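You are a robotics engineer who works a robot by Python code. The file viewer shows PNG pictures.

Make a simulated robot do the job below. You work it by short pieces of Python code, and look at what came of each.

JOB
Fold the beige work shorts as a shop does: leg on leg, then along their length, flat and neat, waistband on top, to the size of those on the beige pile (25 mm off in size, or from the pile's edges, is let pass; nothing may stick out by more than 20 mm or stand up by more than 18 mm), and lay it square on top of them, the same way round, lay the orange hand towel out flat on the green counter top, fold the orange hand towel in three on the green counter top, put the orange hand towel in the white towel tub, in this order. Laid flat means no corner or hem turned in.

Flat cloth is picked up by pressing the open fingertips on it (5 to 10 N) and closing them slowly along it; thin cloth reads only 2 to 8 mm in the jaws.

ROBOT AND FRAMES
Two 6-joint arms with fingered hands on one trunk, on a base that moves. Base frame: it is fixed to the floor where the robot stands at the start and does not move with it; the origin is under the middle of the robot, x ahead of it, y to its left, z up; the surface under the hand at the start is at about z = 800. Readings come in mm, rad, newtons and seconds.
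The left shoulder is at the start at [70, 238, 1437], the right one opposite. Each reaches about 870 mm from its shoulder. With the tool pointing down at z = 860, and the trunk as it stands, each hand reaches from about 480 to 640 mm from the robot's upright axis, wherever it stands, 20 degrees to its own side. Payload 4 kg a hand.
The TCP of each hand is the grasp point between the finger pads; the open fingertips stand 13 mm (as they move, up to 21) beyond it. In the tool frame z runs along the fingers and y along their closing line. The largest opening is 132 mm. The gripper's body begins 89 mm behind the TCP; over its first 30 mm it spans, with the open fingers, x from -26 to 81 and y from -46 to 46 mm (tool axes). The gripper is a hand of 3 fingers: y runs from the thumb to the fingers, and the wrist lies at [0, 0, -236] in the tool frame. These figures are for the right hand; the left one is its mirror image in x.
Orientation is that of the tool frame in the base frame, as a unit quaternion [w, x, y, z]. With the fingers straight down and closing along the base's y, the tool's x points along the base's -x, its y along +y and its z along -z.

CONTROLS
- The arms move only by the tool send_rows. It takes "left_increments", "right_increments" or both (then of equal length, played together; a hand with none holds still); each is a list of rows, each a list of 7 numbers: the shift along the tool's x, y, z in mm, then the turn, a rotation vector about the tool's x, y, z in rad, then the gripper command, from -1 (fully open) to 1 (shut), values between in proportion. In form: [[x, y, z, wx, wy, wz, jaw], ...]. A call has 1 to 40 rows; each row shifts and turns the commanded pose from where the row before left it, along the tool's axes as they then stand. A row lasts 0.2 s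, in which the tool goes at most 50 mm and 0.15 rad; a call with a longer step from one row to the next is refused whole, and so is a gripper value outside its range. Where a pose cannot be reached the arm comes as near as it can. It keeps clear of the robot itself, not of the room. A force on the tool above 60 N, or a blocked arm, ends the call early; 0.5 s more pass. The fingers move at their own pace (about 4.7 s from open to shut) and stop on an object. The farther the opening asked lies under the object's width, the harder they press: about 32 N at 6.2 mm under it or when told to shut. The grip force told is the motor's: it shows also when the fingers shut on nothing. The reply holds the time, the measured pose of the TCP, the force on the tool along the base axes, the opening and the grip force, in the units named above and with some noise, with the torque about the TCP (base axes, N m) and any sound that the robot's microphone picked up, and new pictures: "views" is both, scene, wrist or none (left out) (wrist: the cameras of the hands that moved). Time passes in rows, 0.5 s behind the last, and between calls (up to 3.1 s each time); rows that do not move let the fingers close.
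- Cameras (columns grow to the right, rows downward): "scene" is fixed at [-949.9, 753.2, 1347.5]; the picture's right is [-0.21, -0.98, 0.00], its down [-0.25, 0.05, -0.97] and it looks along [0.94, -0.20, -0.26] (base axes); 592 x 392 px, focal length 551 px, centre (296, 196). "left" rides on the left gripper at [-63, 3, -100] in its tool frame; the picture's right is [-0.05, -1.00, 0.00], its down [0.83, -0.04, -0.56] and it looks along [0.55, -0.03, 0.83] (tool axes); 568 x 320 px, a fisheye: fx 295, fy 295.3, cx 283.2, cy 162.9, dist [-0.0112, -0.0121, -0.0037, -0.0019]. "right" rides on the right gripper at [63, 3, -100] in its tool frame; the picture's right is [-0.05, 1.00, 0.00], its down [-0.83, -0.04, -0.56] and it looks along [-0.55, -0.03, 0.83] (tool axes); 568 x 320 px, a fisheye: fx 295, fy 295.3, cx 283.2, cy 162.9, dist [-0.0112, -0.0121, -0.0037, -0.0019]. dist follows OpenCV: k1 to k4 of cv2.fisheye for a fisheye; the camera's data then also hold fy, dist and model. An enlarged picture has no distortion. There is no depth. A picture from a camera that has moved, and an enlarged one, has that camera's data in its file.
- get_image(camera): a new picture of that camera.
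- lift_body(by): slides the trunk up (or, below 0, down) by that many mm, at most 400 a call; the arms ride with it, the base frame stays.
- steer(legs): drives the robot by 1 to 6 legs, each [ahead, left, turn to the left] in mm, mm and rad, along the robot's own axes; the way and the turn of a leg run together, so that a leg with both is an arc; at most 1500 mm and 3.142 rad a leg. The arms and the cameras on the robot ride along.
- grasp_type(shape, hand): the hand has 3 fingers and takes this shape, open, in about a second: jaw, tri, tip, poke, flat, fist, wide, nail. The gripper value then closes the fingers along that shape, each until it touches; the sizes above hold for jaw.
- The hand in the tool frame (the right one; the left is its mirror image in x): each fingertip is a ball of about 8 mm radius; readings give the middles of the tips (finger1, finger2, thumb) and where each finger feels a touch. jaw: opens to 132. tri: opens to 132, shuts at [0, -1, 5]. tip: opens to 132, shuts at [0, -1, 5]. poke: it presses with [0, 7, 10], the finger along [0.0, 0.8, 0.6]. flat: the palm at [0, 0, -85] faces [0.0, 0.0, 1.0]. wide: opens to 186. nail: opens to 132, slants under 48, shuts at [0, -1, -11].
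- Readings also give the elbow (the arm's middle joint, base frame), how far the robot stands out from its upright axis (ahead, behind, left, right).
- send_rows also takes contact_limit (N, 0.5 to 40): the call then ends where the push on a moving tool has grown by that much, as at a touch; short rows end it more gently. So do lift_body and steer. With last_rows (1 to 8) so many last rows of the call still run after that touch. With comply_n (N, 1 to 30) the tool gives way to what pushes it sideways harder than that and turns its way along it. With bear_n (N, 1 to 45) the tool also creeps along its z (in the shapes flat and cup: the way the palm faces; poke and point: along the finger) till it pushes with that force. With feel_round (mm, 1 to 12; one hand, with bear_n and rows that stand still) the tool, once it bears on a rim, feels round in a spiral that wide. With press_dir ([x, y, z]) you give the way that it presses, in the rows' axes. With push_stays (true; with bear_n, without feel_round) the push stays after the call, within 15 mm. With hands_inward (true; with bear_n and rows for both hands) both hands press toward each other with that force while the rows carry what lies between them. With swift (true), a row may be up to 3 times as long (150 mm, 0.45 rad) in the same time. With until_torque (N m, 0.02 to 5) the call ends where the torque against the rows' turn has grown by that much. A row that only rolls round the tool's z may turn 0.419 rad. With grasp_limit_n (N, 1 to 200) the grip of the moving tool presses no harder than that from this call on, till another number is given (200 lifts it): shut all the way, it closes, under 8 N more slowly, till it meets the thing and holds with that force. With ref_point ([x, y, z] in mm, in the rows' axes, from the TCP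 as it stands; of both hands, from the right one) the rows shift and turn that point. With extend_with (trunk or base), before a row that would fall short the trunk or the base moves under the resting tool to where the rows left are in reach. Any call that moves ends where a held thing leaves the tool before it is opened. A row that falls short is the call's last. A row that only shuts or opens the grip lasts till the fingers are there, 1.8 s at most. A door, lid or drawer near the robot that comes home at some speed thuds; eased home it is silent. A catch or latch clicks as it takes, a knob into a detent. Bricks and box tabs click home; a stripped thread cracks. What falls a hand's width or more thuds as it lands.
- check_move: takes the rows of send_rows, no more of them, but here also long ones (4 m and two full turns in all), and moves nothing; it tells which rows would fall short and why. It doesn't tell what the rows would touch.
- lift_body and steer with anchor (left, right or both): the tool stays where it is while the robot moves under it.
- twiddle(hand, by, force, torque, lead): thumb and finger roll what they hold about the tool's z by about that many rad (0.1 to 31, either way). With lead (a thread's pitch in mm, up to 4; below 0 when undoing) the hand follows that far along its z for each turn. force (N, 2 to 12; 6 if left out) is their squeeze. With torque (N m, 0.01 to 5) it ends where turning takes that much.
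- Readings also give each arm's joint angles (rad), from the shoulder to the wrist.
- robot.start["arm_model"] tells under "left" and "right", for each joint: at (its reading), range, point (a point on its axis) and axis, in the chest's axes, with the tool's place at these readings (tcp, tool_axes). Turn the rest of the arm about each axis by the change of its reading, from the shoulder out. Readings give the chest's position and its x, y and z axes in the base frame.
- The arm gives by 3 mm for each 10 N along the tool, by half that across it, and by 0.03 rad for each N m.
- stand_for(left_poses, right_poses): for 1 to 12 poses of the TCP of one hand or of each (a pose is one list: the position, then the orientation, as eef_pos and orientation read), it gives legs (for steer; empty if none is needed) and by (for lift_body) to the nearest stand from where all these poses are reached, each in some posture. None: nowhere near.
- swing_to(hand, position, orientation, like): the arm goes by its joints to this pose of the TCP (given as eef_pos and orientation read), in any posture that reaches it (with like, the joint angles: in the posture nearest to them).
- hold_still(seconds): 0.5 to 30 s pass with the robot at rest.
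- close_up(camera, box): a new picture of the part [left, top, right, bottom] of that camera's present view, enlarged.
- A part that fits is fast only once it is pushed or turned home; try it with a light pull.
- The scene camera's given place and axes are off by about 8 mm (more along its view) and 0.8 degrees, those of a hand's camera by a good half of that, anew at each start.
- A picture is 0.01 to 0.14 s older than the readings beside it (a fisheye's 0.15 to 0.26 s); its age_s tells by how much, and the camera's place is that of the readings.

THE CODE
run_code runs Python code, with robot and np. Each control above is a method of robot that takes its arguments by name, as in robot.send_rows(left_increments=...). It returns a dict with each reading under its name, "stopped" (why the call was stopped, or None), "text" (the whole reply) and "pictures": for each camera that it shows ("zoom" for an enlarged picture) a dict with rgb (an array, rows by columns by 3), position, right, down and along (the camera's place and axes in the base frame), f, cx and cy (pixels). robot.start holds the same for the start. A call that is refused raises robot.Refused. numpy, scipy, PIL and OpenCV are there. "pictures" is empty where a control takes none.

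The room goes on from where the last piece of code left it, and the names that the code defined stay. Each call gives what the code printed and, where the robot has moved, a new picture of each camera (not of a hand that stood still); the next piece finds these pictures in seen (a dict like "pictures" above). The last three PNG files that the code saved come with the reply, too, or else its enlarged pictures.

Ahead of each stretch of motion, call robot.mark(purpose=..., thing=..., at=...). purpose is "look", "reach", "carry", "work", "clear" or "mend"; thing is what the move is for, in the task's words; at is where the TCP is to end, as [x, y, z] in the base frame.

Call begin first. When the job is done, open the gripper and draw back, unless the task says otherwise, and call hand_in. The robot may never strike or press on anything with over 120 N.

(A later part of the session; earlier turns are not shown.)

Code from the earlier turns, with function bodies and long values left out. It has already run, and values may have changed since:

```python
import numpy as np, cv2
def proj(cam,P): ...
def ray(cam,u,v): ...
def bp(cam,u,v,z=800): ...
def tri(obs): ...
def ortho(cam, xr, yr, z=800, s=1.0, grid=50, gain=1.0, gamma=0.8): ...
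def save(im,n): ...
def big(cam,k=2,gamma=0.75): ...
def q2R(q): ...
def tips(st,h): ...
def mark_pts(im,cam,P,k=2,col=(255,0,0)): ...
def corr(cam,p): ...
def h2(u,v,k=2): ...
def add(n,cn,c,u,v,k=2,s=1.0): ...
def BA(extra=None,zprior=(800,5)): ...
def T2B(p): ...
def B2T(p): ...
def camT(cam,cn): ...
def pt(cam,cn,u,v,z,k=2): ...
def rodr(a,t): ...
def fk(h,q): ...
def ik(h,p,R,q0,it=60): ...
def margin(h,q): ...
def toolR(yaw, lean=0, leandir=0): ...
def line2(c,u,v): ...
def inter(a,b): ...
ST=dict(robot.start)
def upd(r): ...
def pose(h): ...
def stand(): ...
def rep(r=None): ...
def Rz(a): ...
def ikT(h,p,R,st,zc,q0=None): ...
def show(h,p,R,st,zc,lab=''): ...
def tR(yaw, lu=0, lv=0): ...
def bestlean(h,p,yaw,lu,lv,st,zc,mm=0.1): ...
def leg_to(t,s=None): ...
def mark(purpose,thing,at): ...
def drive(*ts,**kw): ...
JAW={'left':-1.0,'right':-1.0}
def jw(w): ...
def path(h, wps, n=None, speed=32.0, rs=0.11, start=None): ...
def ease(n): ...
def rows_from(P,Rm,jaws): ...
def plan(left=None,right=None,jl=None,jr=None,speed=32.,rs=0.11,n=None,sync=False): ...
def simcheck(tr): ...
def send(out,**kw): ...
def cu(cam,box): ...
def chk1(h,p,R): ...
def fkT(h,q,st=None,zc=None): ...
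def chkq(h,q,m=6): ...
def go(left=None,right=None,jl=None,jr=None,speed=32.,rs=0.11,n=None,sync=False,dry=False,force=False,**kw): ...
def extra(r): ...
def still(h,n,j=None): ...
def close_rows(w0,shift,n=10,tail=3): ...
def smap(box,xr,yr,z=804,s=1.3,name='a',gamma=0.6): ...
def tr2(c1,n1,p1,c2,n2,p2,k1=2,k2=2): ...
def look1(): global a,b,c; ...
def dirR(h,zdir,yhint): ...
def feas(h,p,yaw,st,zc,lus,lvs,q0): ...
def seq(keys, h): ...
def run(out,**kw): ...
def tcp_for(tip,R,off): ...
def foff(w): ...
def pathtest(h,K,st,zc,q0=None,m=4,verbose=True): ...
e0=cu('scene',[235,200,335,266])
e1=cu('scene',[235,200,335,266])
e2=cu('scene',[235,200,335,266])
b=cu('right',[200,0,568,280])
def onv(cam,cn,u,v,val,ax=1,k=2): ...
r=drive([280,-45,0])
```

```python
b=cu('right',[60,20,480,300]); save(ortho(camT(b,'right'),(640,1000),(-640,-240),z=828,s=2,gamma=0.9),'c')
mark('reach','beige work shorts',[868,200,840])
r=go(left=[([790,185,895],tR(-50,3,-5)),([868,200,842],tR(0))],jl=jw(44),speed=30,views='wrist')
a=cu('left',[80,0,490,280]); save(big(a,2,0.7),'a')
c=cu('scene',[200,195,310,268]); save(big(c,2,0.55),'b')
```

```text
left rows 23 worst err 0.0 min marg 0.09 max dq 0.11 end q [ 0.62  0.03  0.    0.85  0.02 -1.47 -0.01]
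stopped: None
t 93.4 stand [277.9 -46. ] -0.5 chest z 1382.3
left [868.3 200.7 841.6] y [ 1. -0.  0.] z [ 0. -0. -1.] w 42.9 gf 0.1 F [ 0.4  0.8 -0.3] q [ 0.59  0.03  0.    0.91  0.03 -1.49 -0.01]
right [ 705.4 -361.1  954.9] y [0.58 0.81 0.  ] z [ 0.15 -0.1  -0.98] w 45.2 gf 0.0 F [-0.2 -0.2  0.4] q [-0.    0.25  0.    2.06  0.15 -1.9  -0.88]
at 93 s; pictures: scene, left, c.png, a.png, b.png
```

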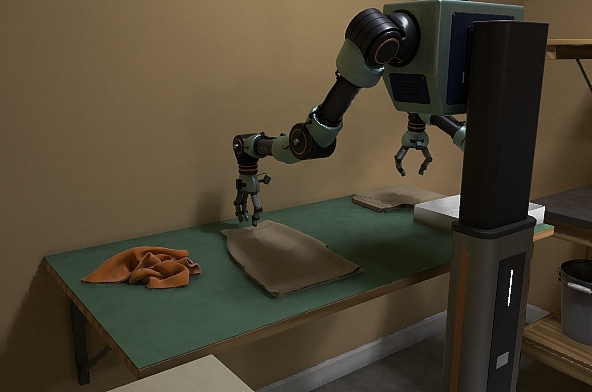

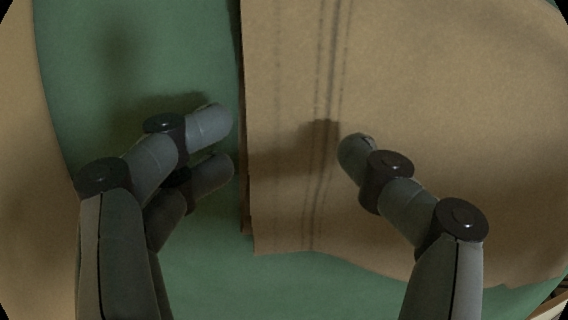

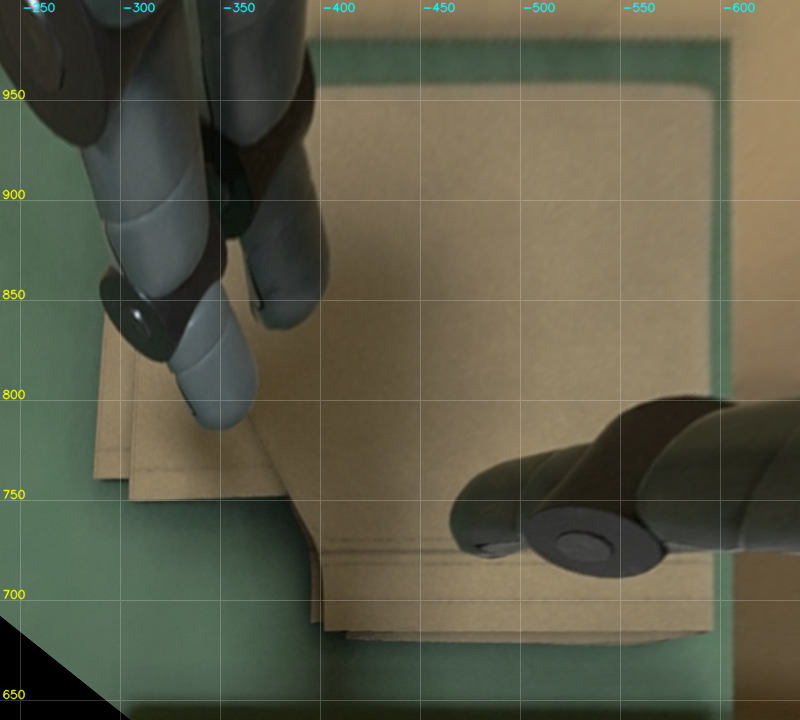

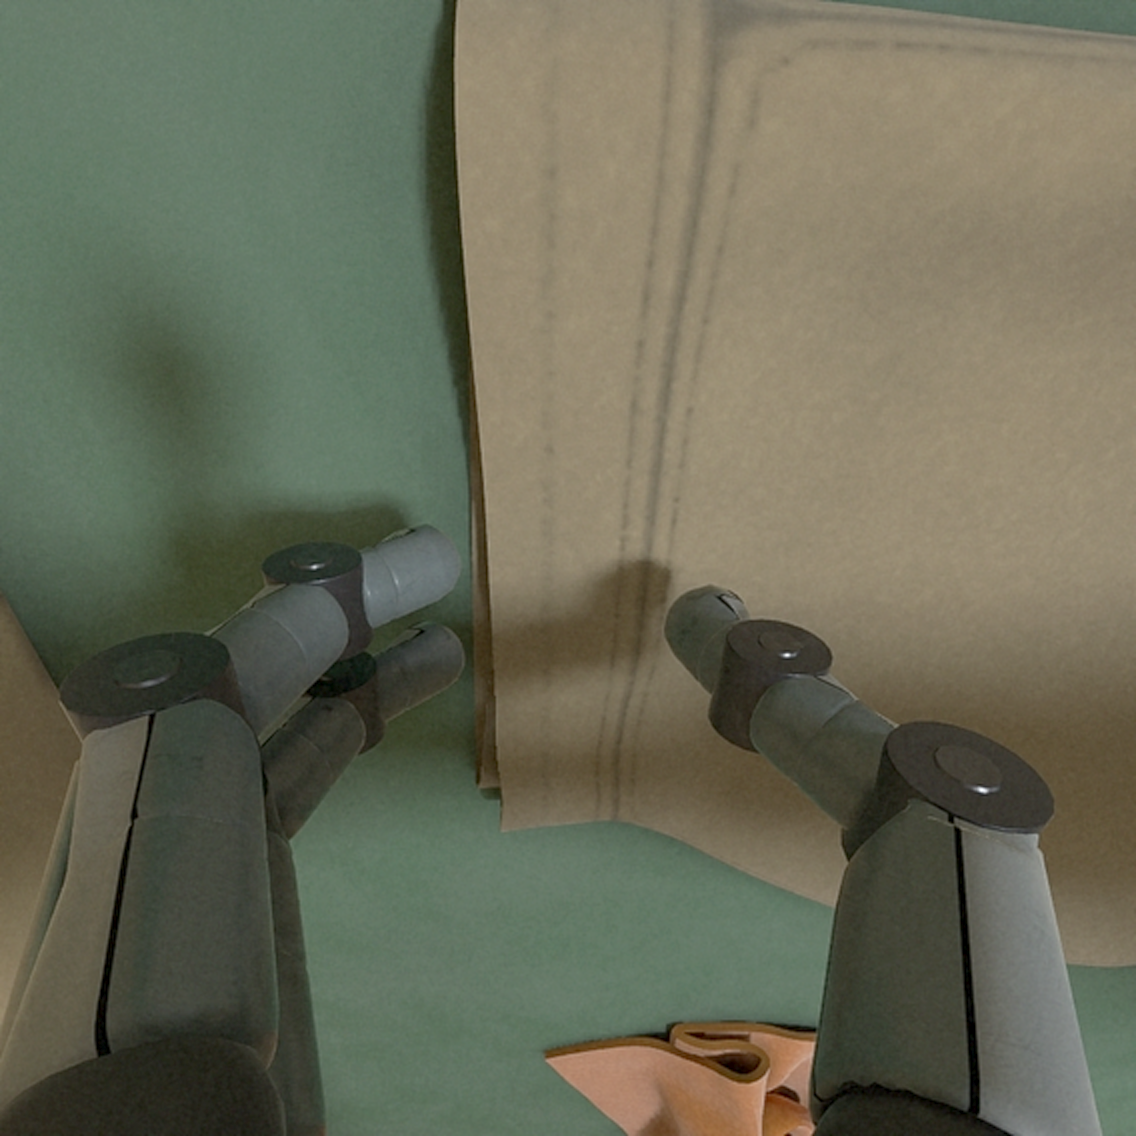

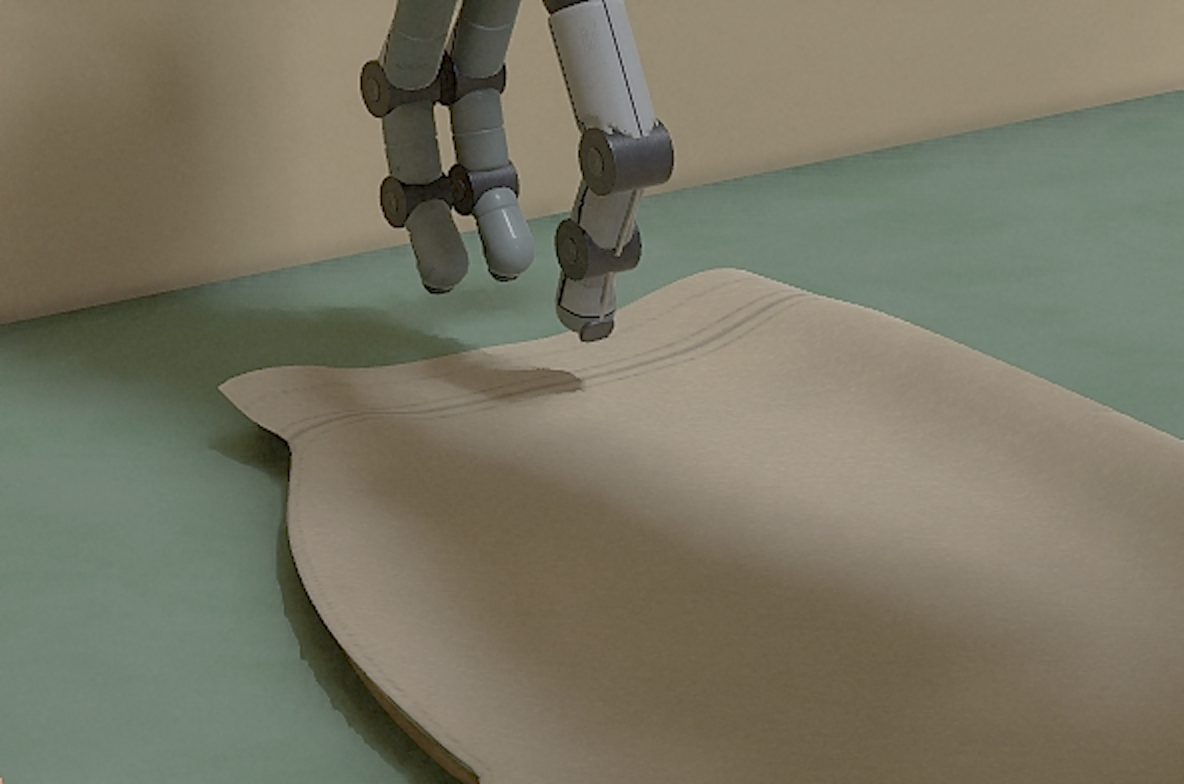

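```python
e_lo=pt(a,'left',473,600,802); e_hi=pt(a,'left',489,600,810); print(e_lo,e_hi,pt(a,'left',502,830,820))
uf=e_lo[0]+11; R0=tR(0,-4,0)
p=tcp_for([uf,200,814],R0,foff(43)); print(p)
mark('reach','beige work shorts',p)
r=go(left=[(p,R0)],speed=10,views='none')
r=send({'left':[[0,0,3,0,0,0,JAW['left']],[0,0,2,0,0,0,JAW['left']]]+still('left',3)},bear_n=8); rep(r); extra(r)
a=cu('left',[150,40,420,220]); save(big(a,2,0.7),'a')
c=cu('scene',[200,195,310,268]); save(big(c,2,0.55),'b')
```

```text
[894.4 216.3 802. ] [888.9 211.5 810. ] [885.1 292.8 820. ]
[876.3   200.    820.746]
left rows 4 worst err 0.0 min marg 0.17 max dq 0.17 end q [ 0.85  0.02  0.    0.36  0.02 -1.29 -0.01]
stopped: None
t 95.2 stand [277.9 -46. ] -0.5 chest z 1382.3
left [876.4 199.9 821.3] y [ 1.   -0.   -0.07] z [-0.07 -0.   -1.  ] w 42.9 gf 0.1 F [ 0.7  0.6 -0.1] q [ 0.77  0.02  0.    0.52  0.02 -1.36 -0.01]
right [ 705.5 -361.2  954.8] y [0.58 0.81 0.  ] z [ 0.15 -0.1  -0.98] w 45.2 gf 0.0 F [-0.3 -0.3  0.4] q [-0.    0.25  0.    2.06  0.15 -1.9  -0.88]
stopped: None
t 96.6 stand [277.8 -46. ] -0.5 chest z 1382.3
left [877.1 200.1 816.2] y [ 1.   -0.   -0.07] z [-0.07  0.   -1.  ] w 44.7 gf 0.0 F [-1.3  0.4  9.9] q [ 0.81  0.02  0.    0.44  0.02 -1.31 -0.01]
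right [ 704.6 -361.6  955.1] y [0.58 0.81 0.  ] z [ 0.15 -0.1  -0.98] w 45.2 gf 0.0 F [-0.3  0.   0.2] q [ 0.    0.25  0.    2.05  0.15 -1.9  -0.88]
  >> left_mean force: [-0.95, 0.04, 9.98]
  >> left_touch: [[-12.4, 27.6, 14.9], [10.7, 29.4, 14.4], -]
  >> right_mean force: [-0.41, -0.14, 0.24]
at 97 s; pictures: scene, left, a.png, b.png
```

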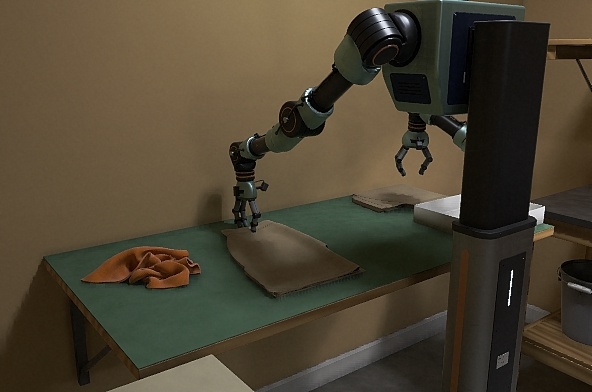

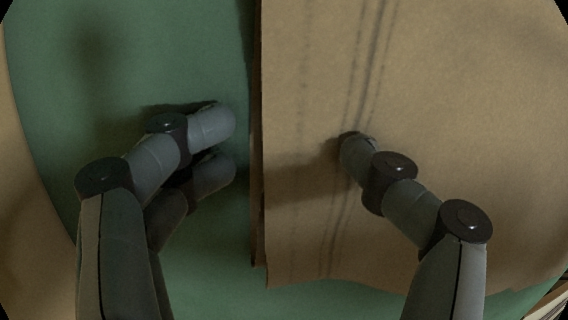

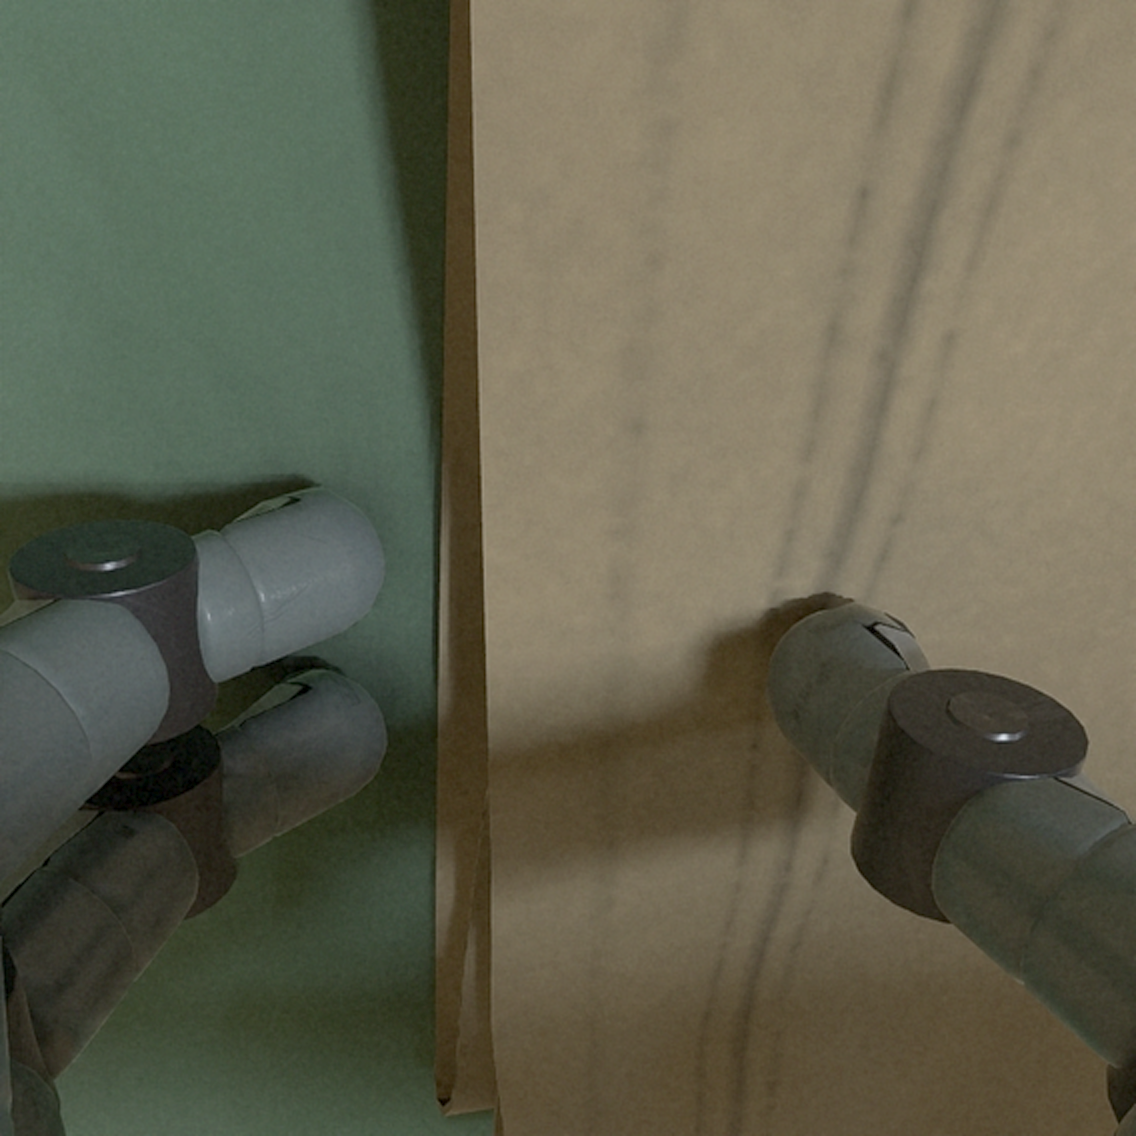

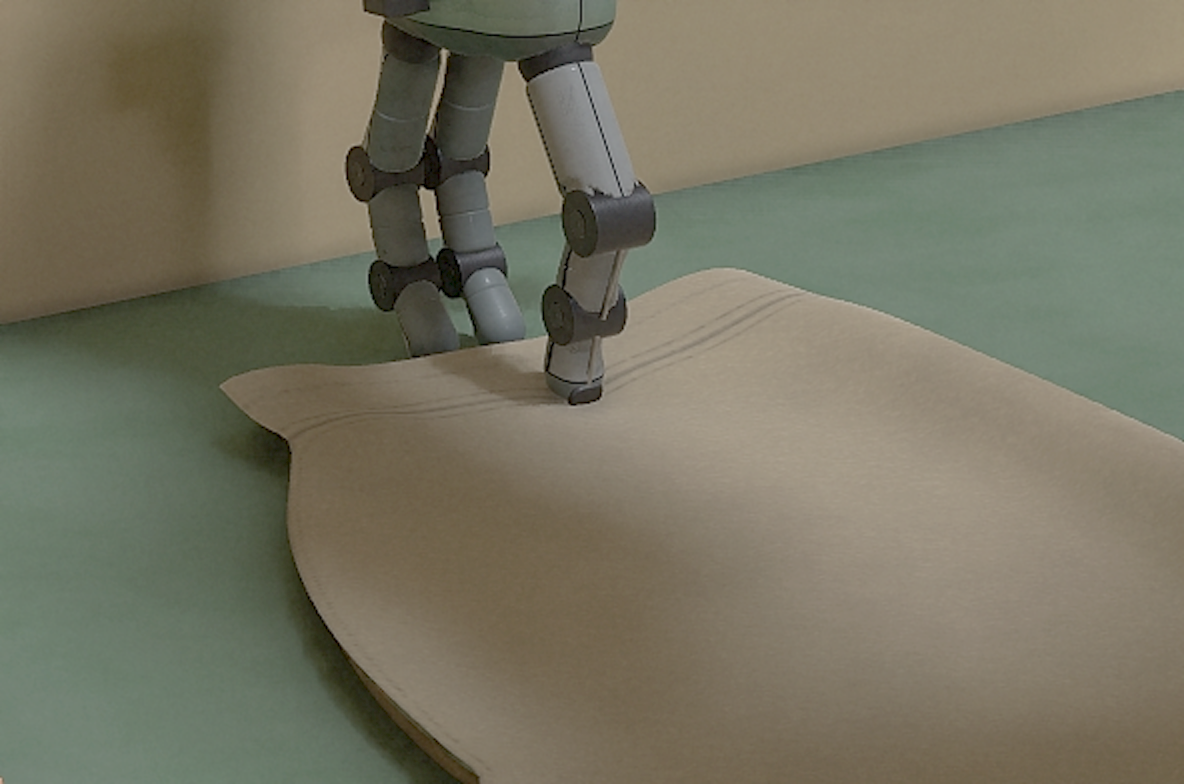

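```python
mark('work','beige work shorts',[854,200,813])
rows=close_rows(44,-23,n=11,tail=3); rows=[list(x) for x in rows]
for i in range(11): rows[i][2]=0.35
r=send({'left':rows},bear_n=8); rep(r); extra(r); print(ST['left_fingertips'])
a=cu('left',[150,40,420,220]); save(big(a,2,0.7),'a')
c=cu('scene',[200,195,310,268]); save(big(c,2,0.55),'b')
```

```text
stopped: None
t 99.6 stand [277.8 -46. ] -0.5 chest z 1382.3
left [854.6 200.4 814.4] y [ 1.   -0.   -0.07] z [-0.07  0.   -1.  ] w 12.2 gf 31.7 F [2.5 0.3 7.5] q [ 0.64  0.03  0.    0.74  0.02 -1.44 -0.01]
right [ 705.  -361.7  954.9] y [0.58 0.81 0.  ] z [ 0.15 -0.1  -0.98] w 45.2 gf 0.1 F [-0.4 -0.1  0.1] q [ 0.    0.25  0.    2.06  0.15 -1.9  -0.88]
  >> left_mean force: [2.39, 1.58, 8.12]
  >> right_mean force: [-0.4, -0.3, 0.08]
[[-12.1, 9.5, 2.1], [11.3, 8.3, 3.1], [0.0, -4.1, -0.4]]
at 100 s; pictures: scene, left, a.png, b.png
```

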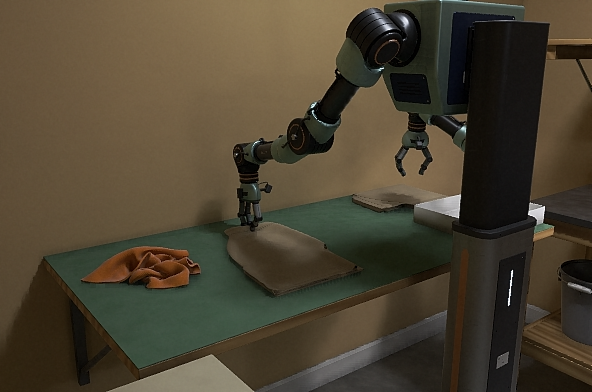

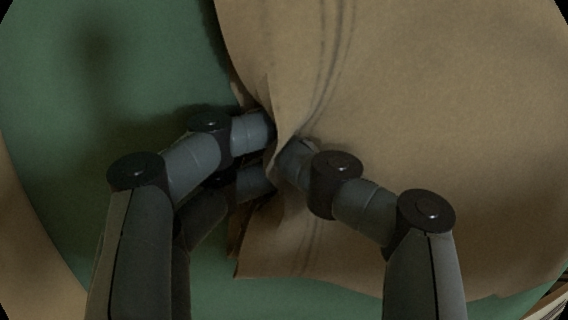

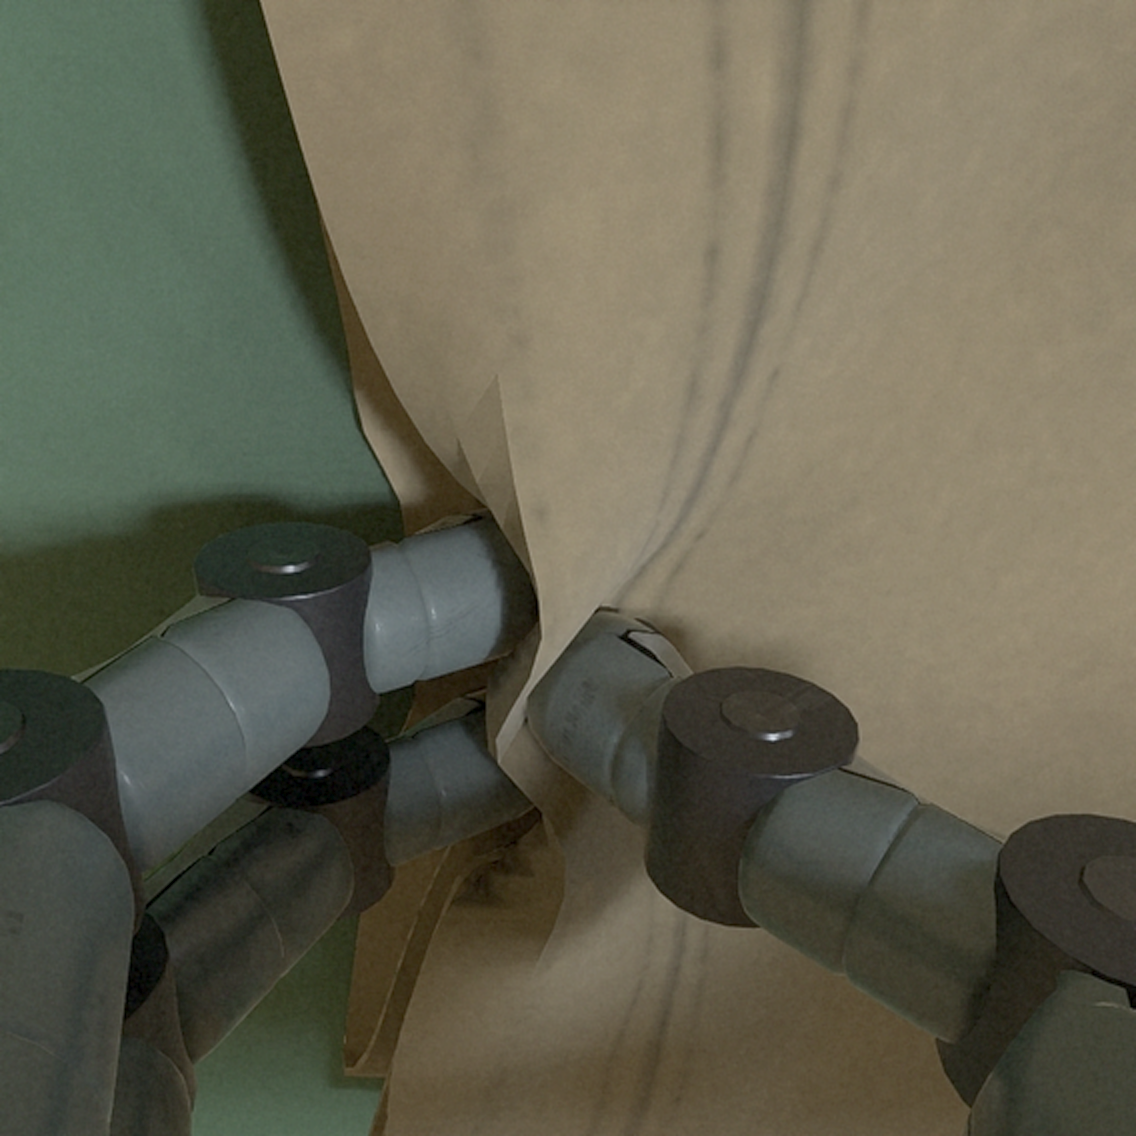

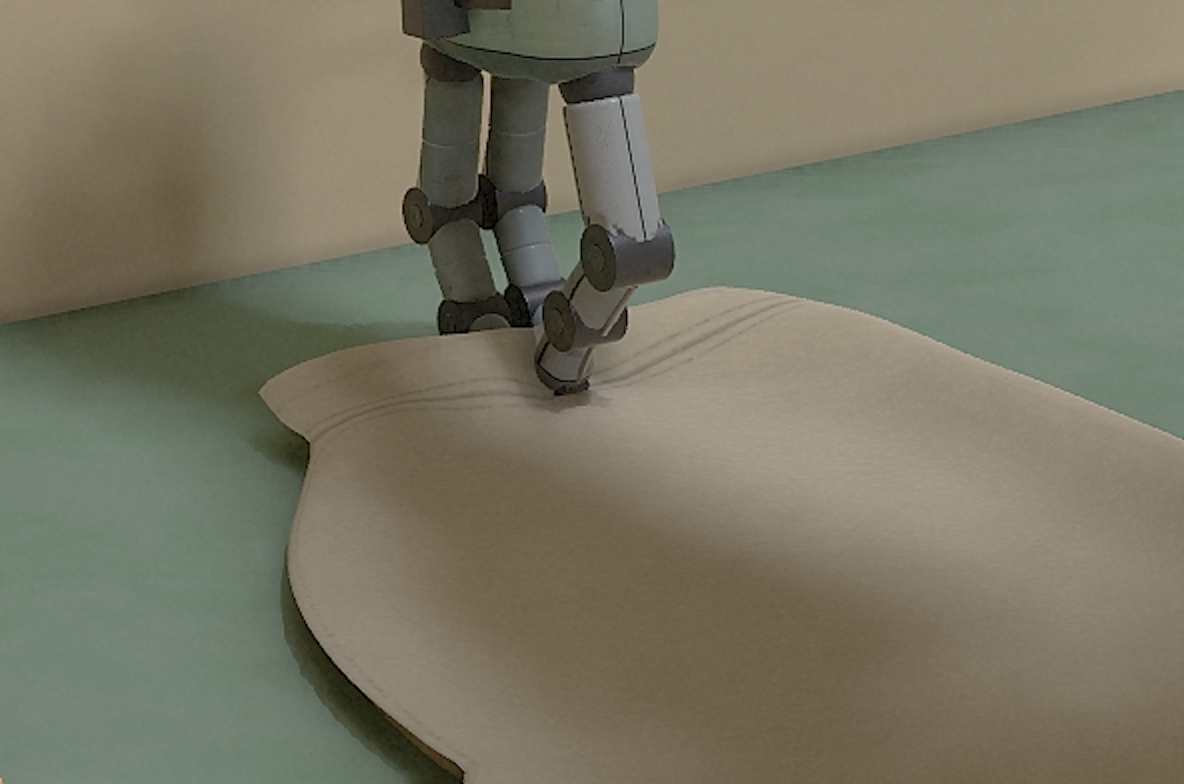

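```python
mark('work','beige work shorts',[843,200,860])
r=go(left=[([843,200,858],tR(0,2,0))],speed=10,views='wrist')
a=cu('left',[120,20,420,280]); save(big(a,2,0.6),'a')
c=cu('scene',[200,190,310,263]); save(big(c,2,0.5),'b')
b=cu('right',[430,60,568,260]); save(big(b,2,0.7),'c')
```

```text
left rows 6 worst err 0.0 min marg 0.17 max dq 0.12 end q [ 0.47  0.03  0.    1.14  0.03 -1.58 -0.  ]
stopped: None
t 101.9 stand [277.9 -46. ] -0.5 chest z 1382.3
left [841.1 199.8 853.9] y [ 1.   -0.    0.03] z [ 0.03  0.   -1.  ] w 8.7 gf 31.9 F [ 0.3  0.5 -0.4] q [ 0.44  0.03  0.    1.18  0.02 -1.59 -0.  ]
right [ 705.4 -361.1  955. ] y [0.58 0.81 0.  ] z [ 0.15 -0.1  -0.98] w 45.2 gf 0.1 F [-0.3 -0.1  0. ] q [ 0.    0.25  0.    2.06  0.15 -1.9  -0.88]
at 102 s; pictures: scene, left, a.png, b.png, c.png
```

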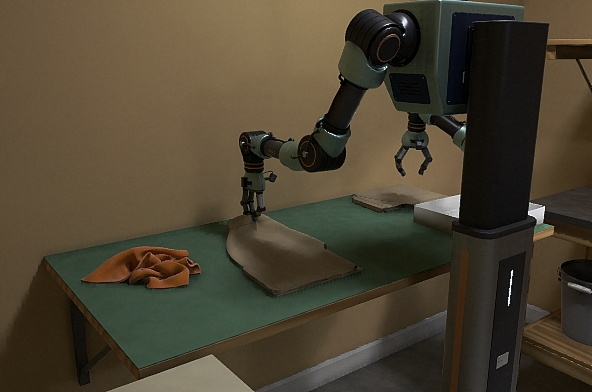

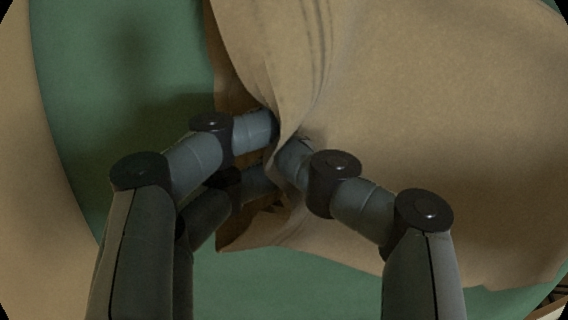

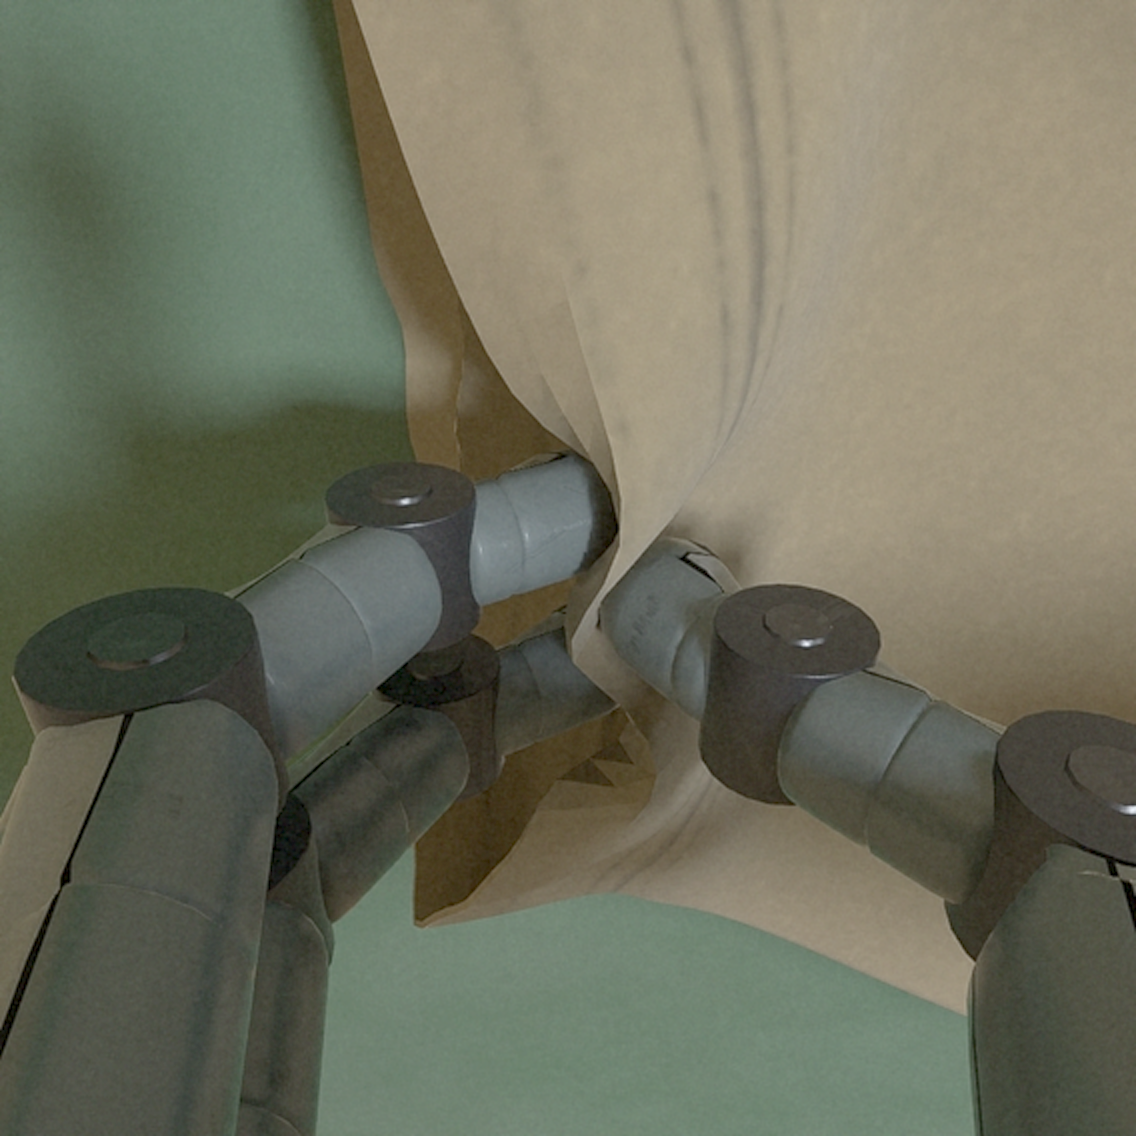

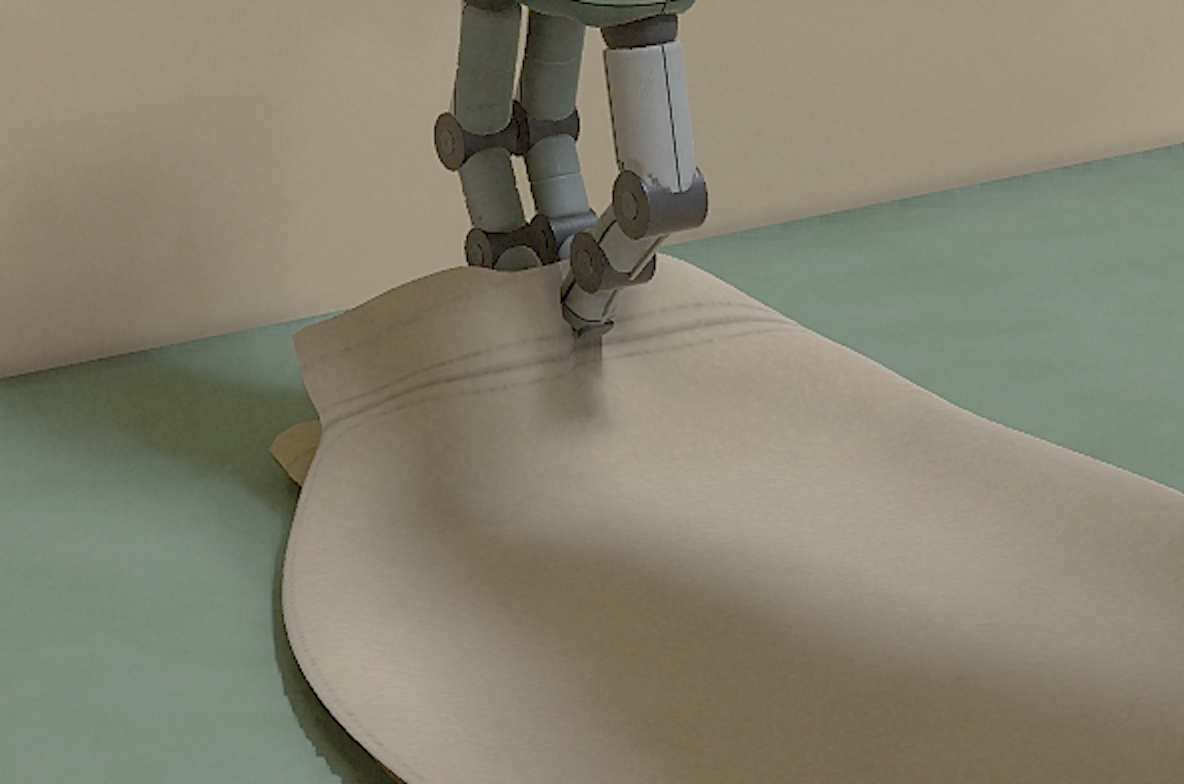

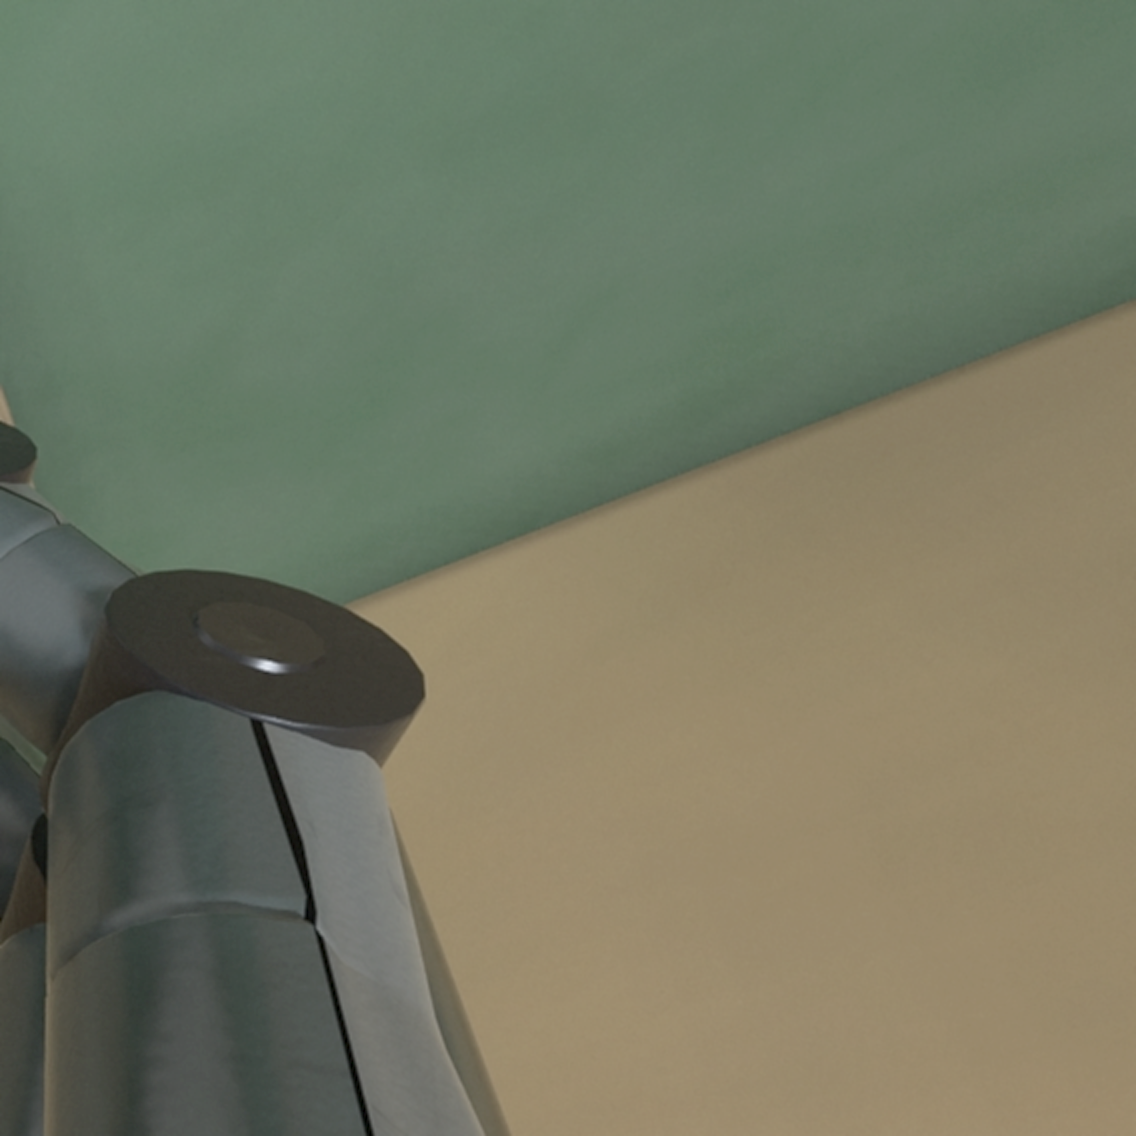

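```python
mark('mend','beige work shorts',[872,240,880])
L=seq([([853,200,828],tR(0,0,0),0,4),(None,None,14,2),([871,200,830],None,44,5),([880,203,850],tR(0,3,0),46,2),([872,215,880],tR(-15,3,0),46,3)],'left')
r=run({'left':L})
a=cu('left',[80,0,490,280]); save(big(a,2,0.7),'a')
c=cu('scene',[200,195,380,308]); save(big(c,2,0.55),'b')
```

```text
stopped: None
t 106.4 stand [277.9 -46. ] -0.5 chest z 1382.3
left [871.2 216.3 879.3] y [ 0.97 -0.26  0.05] z [ 0.05 -0.   -1.  ] w 44.4 gf 0.1 F [ 0.1  0.  -0.1] q [ 0.54  0.06  0.    1.11  0.06 -1.59 -0.28]
right [ 705.1 -361.   955.1] y [0.58 0.81 0.  ] z [ 0.15 -0.1  -0.98] w 45.2 gf 0.1 F [-0.6 -0.2  0.2] q [ 0.    0.25  0.    2.06  0.15 -1.9  -0.88]
at 106 s; pictures: scene, left, a.png, b.png
```

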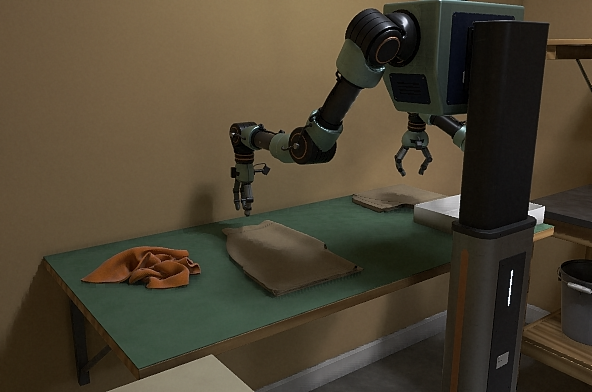

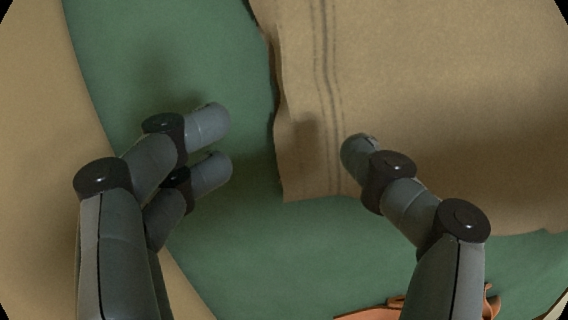

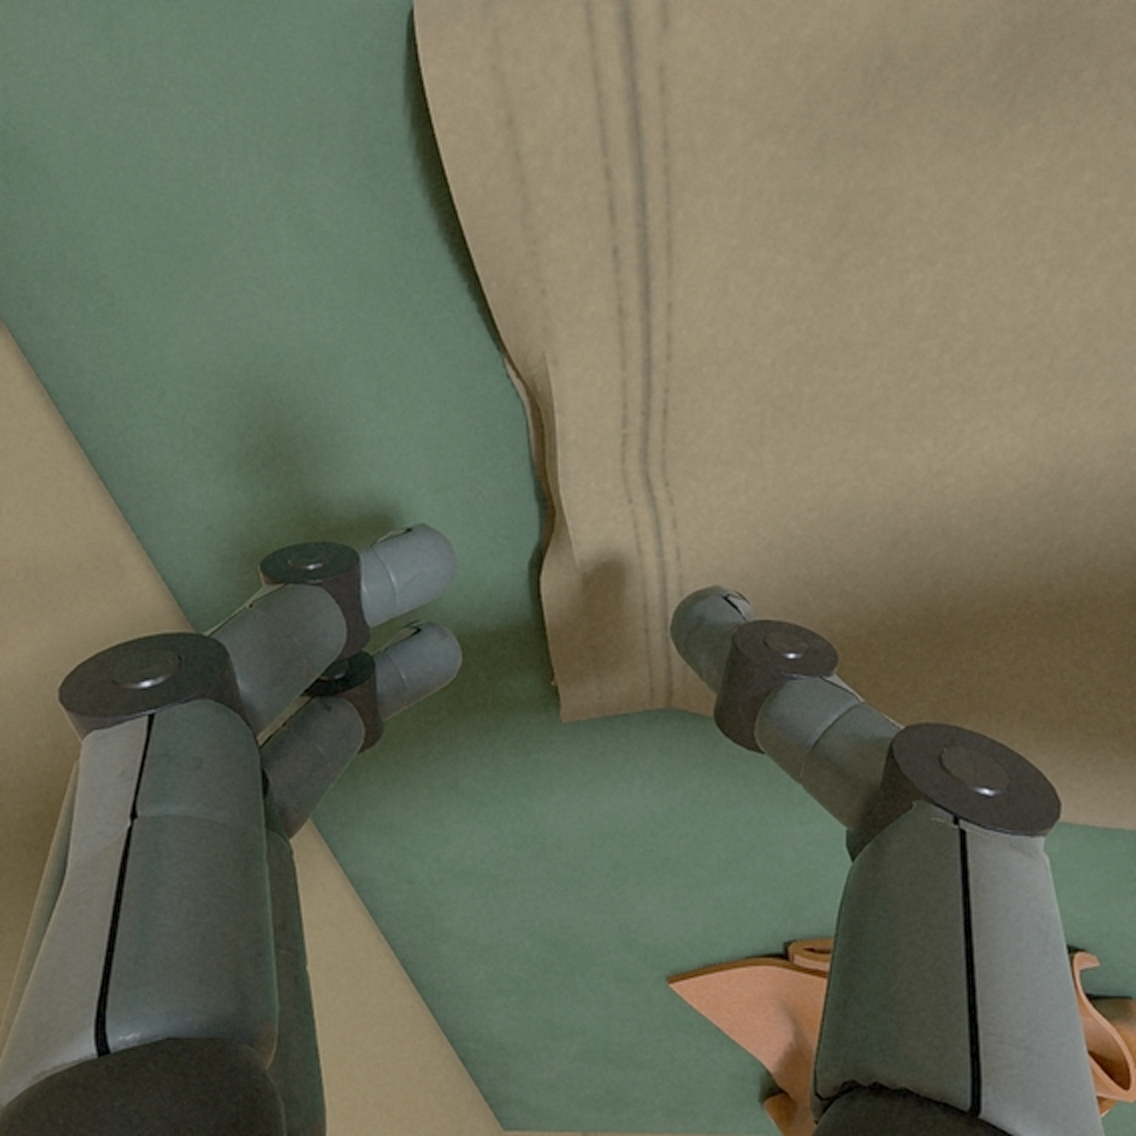

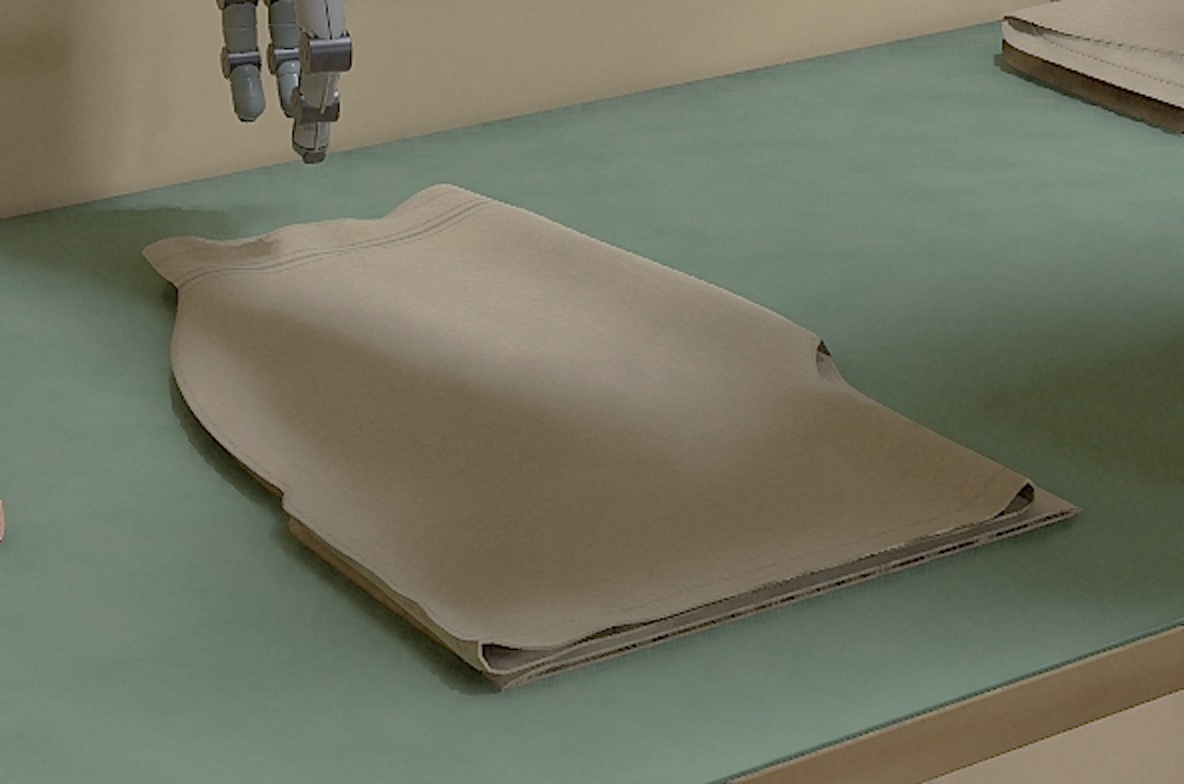

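```python
a2=cu('left',[230,0,568,300])
m1=ortho(camT(a,'left'),(380,930),(40,460),z=812,s=1.6,gamma=0.7)
m2=ortho(camT(c,'scene'),(380,930),(40,460),z=812,s=1.6,gamma=0.6)
save(np.hstack([m1,m2]),'a')
d=cu('scene',[212,210,292,263]); save(big(d,2,0.5),'b')
e=cu('left',[240,30,360,220]); save(big(e,2,0.6),'c')
```

```text
at 106 s; pictures: a.png, b.png, c.png
```

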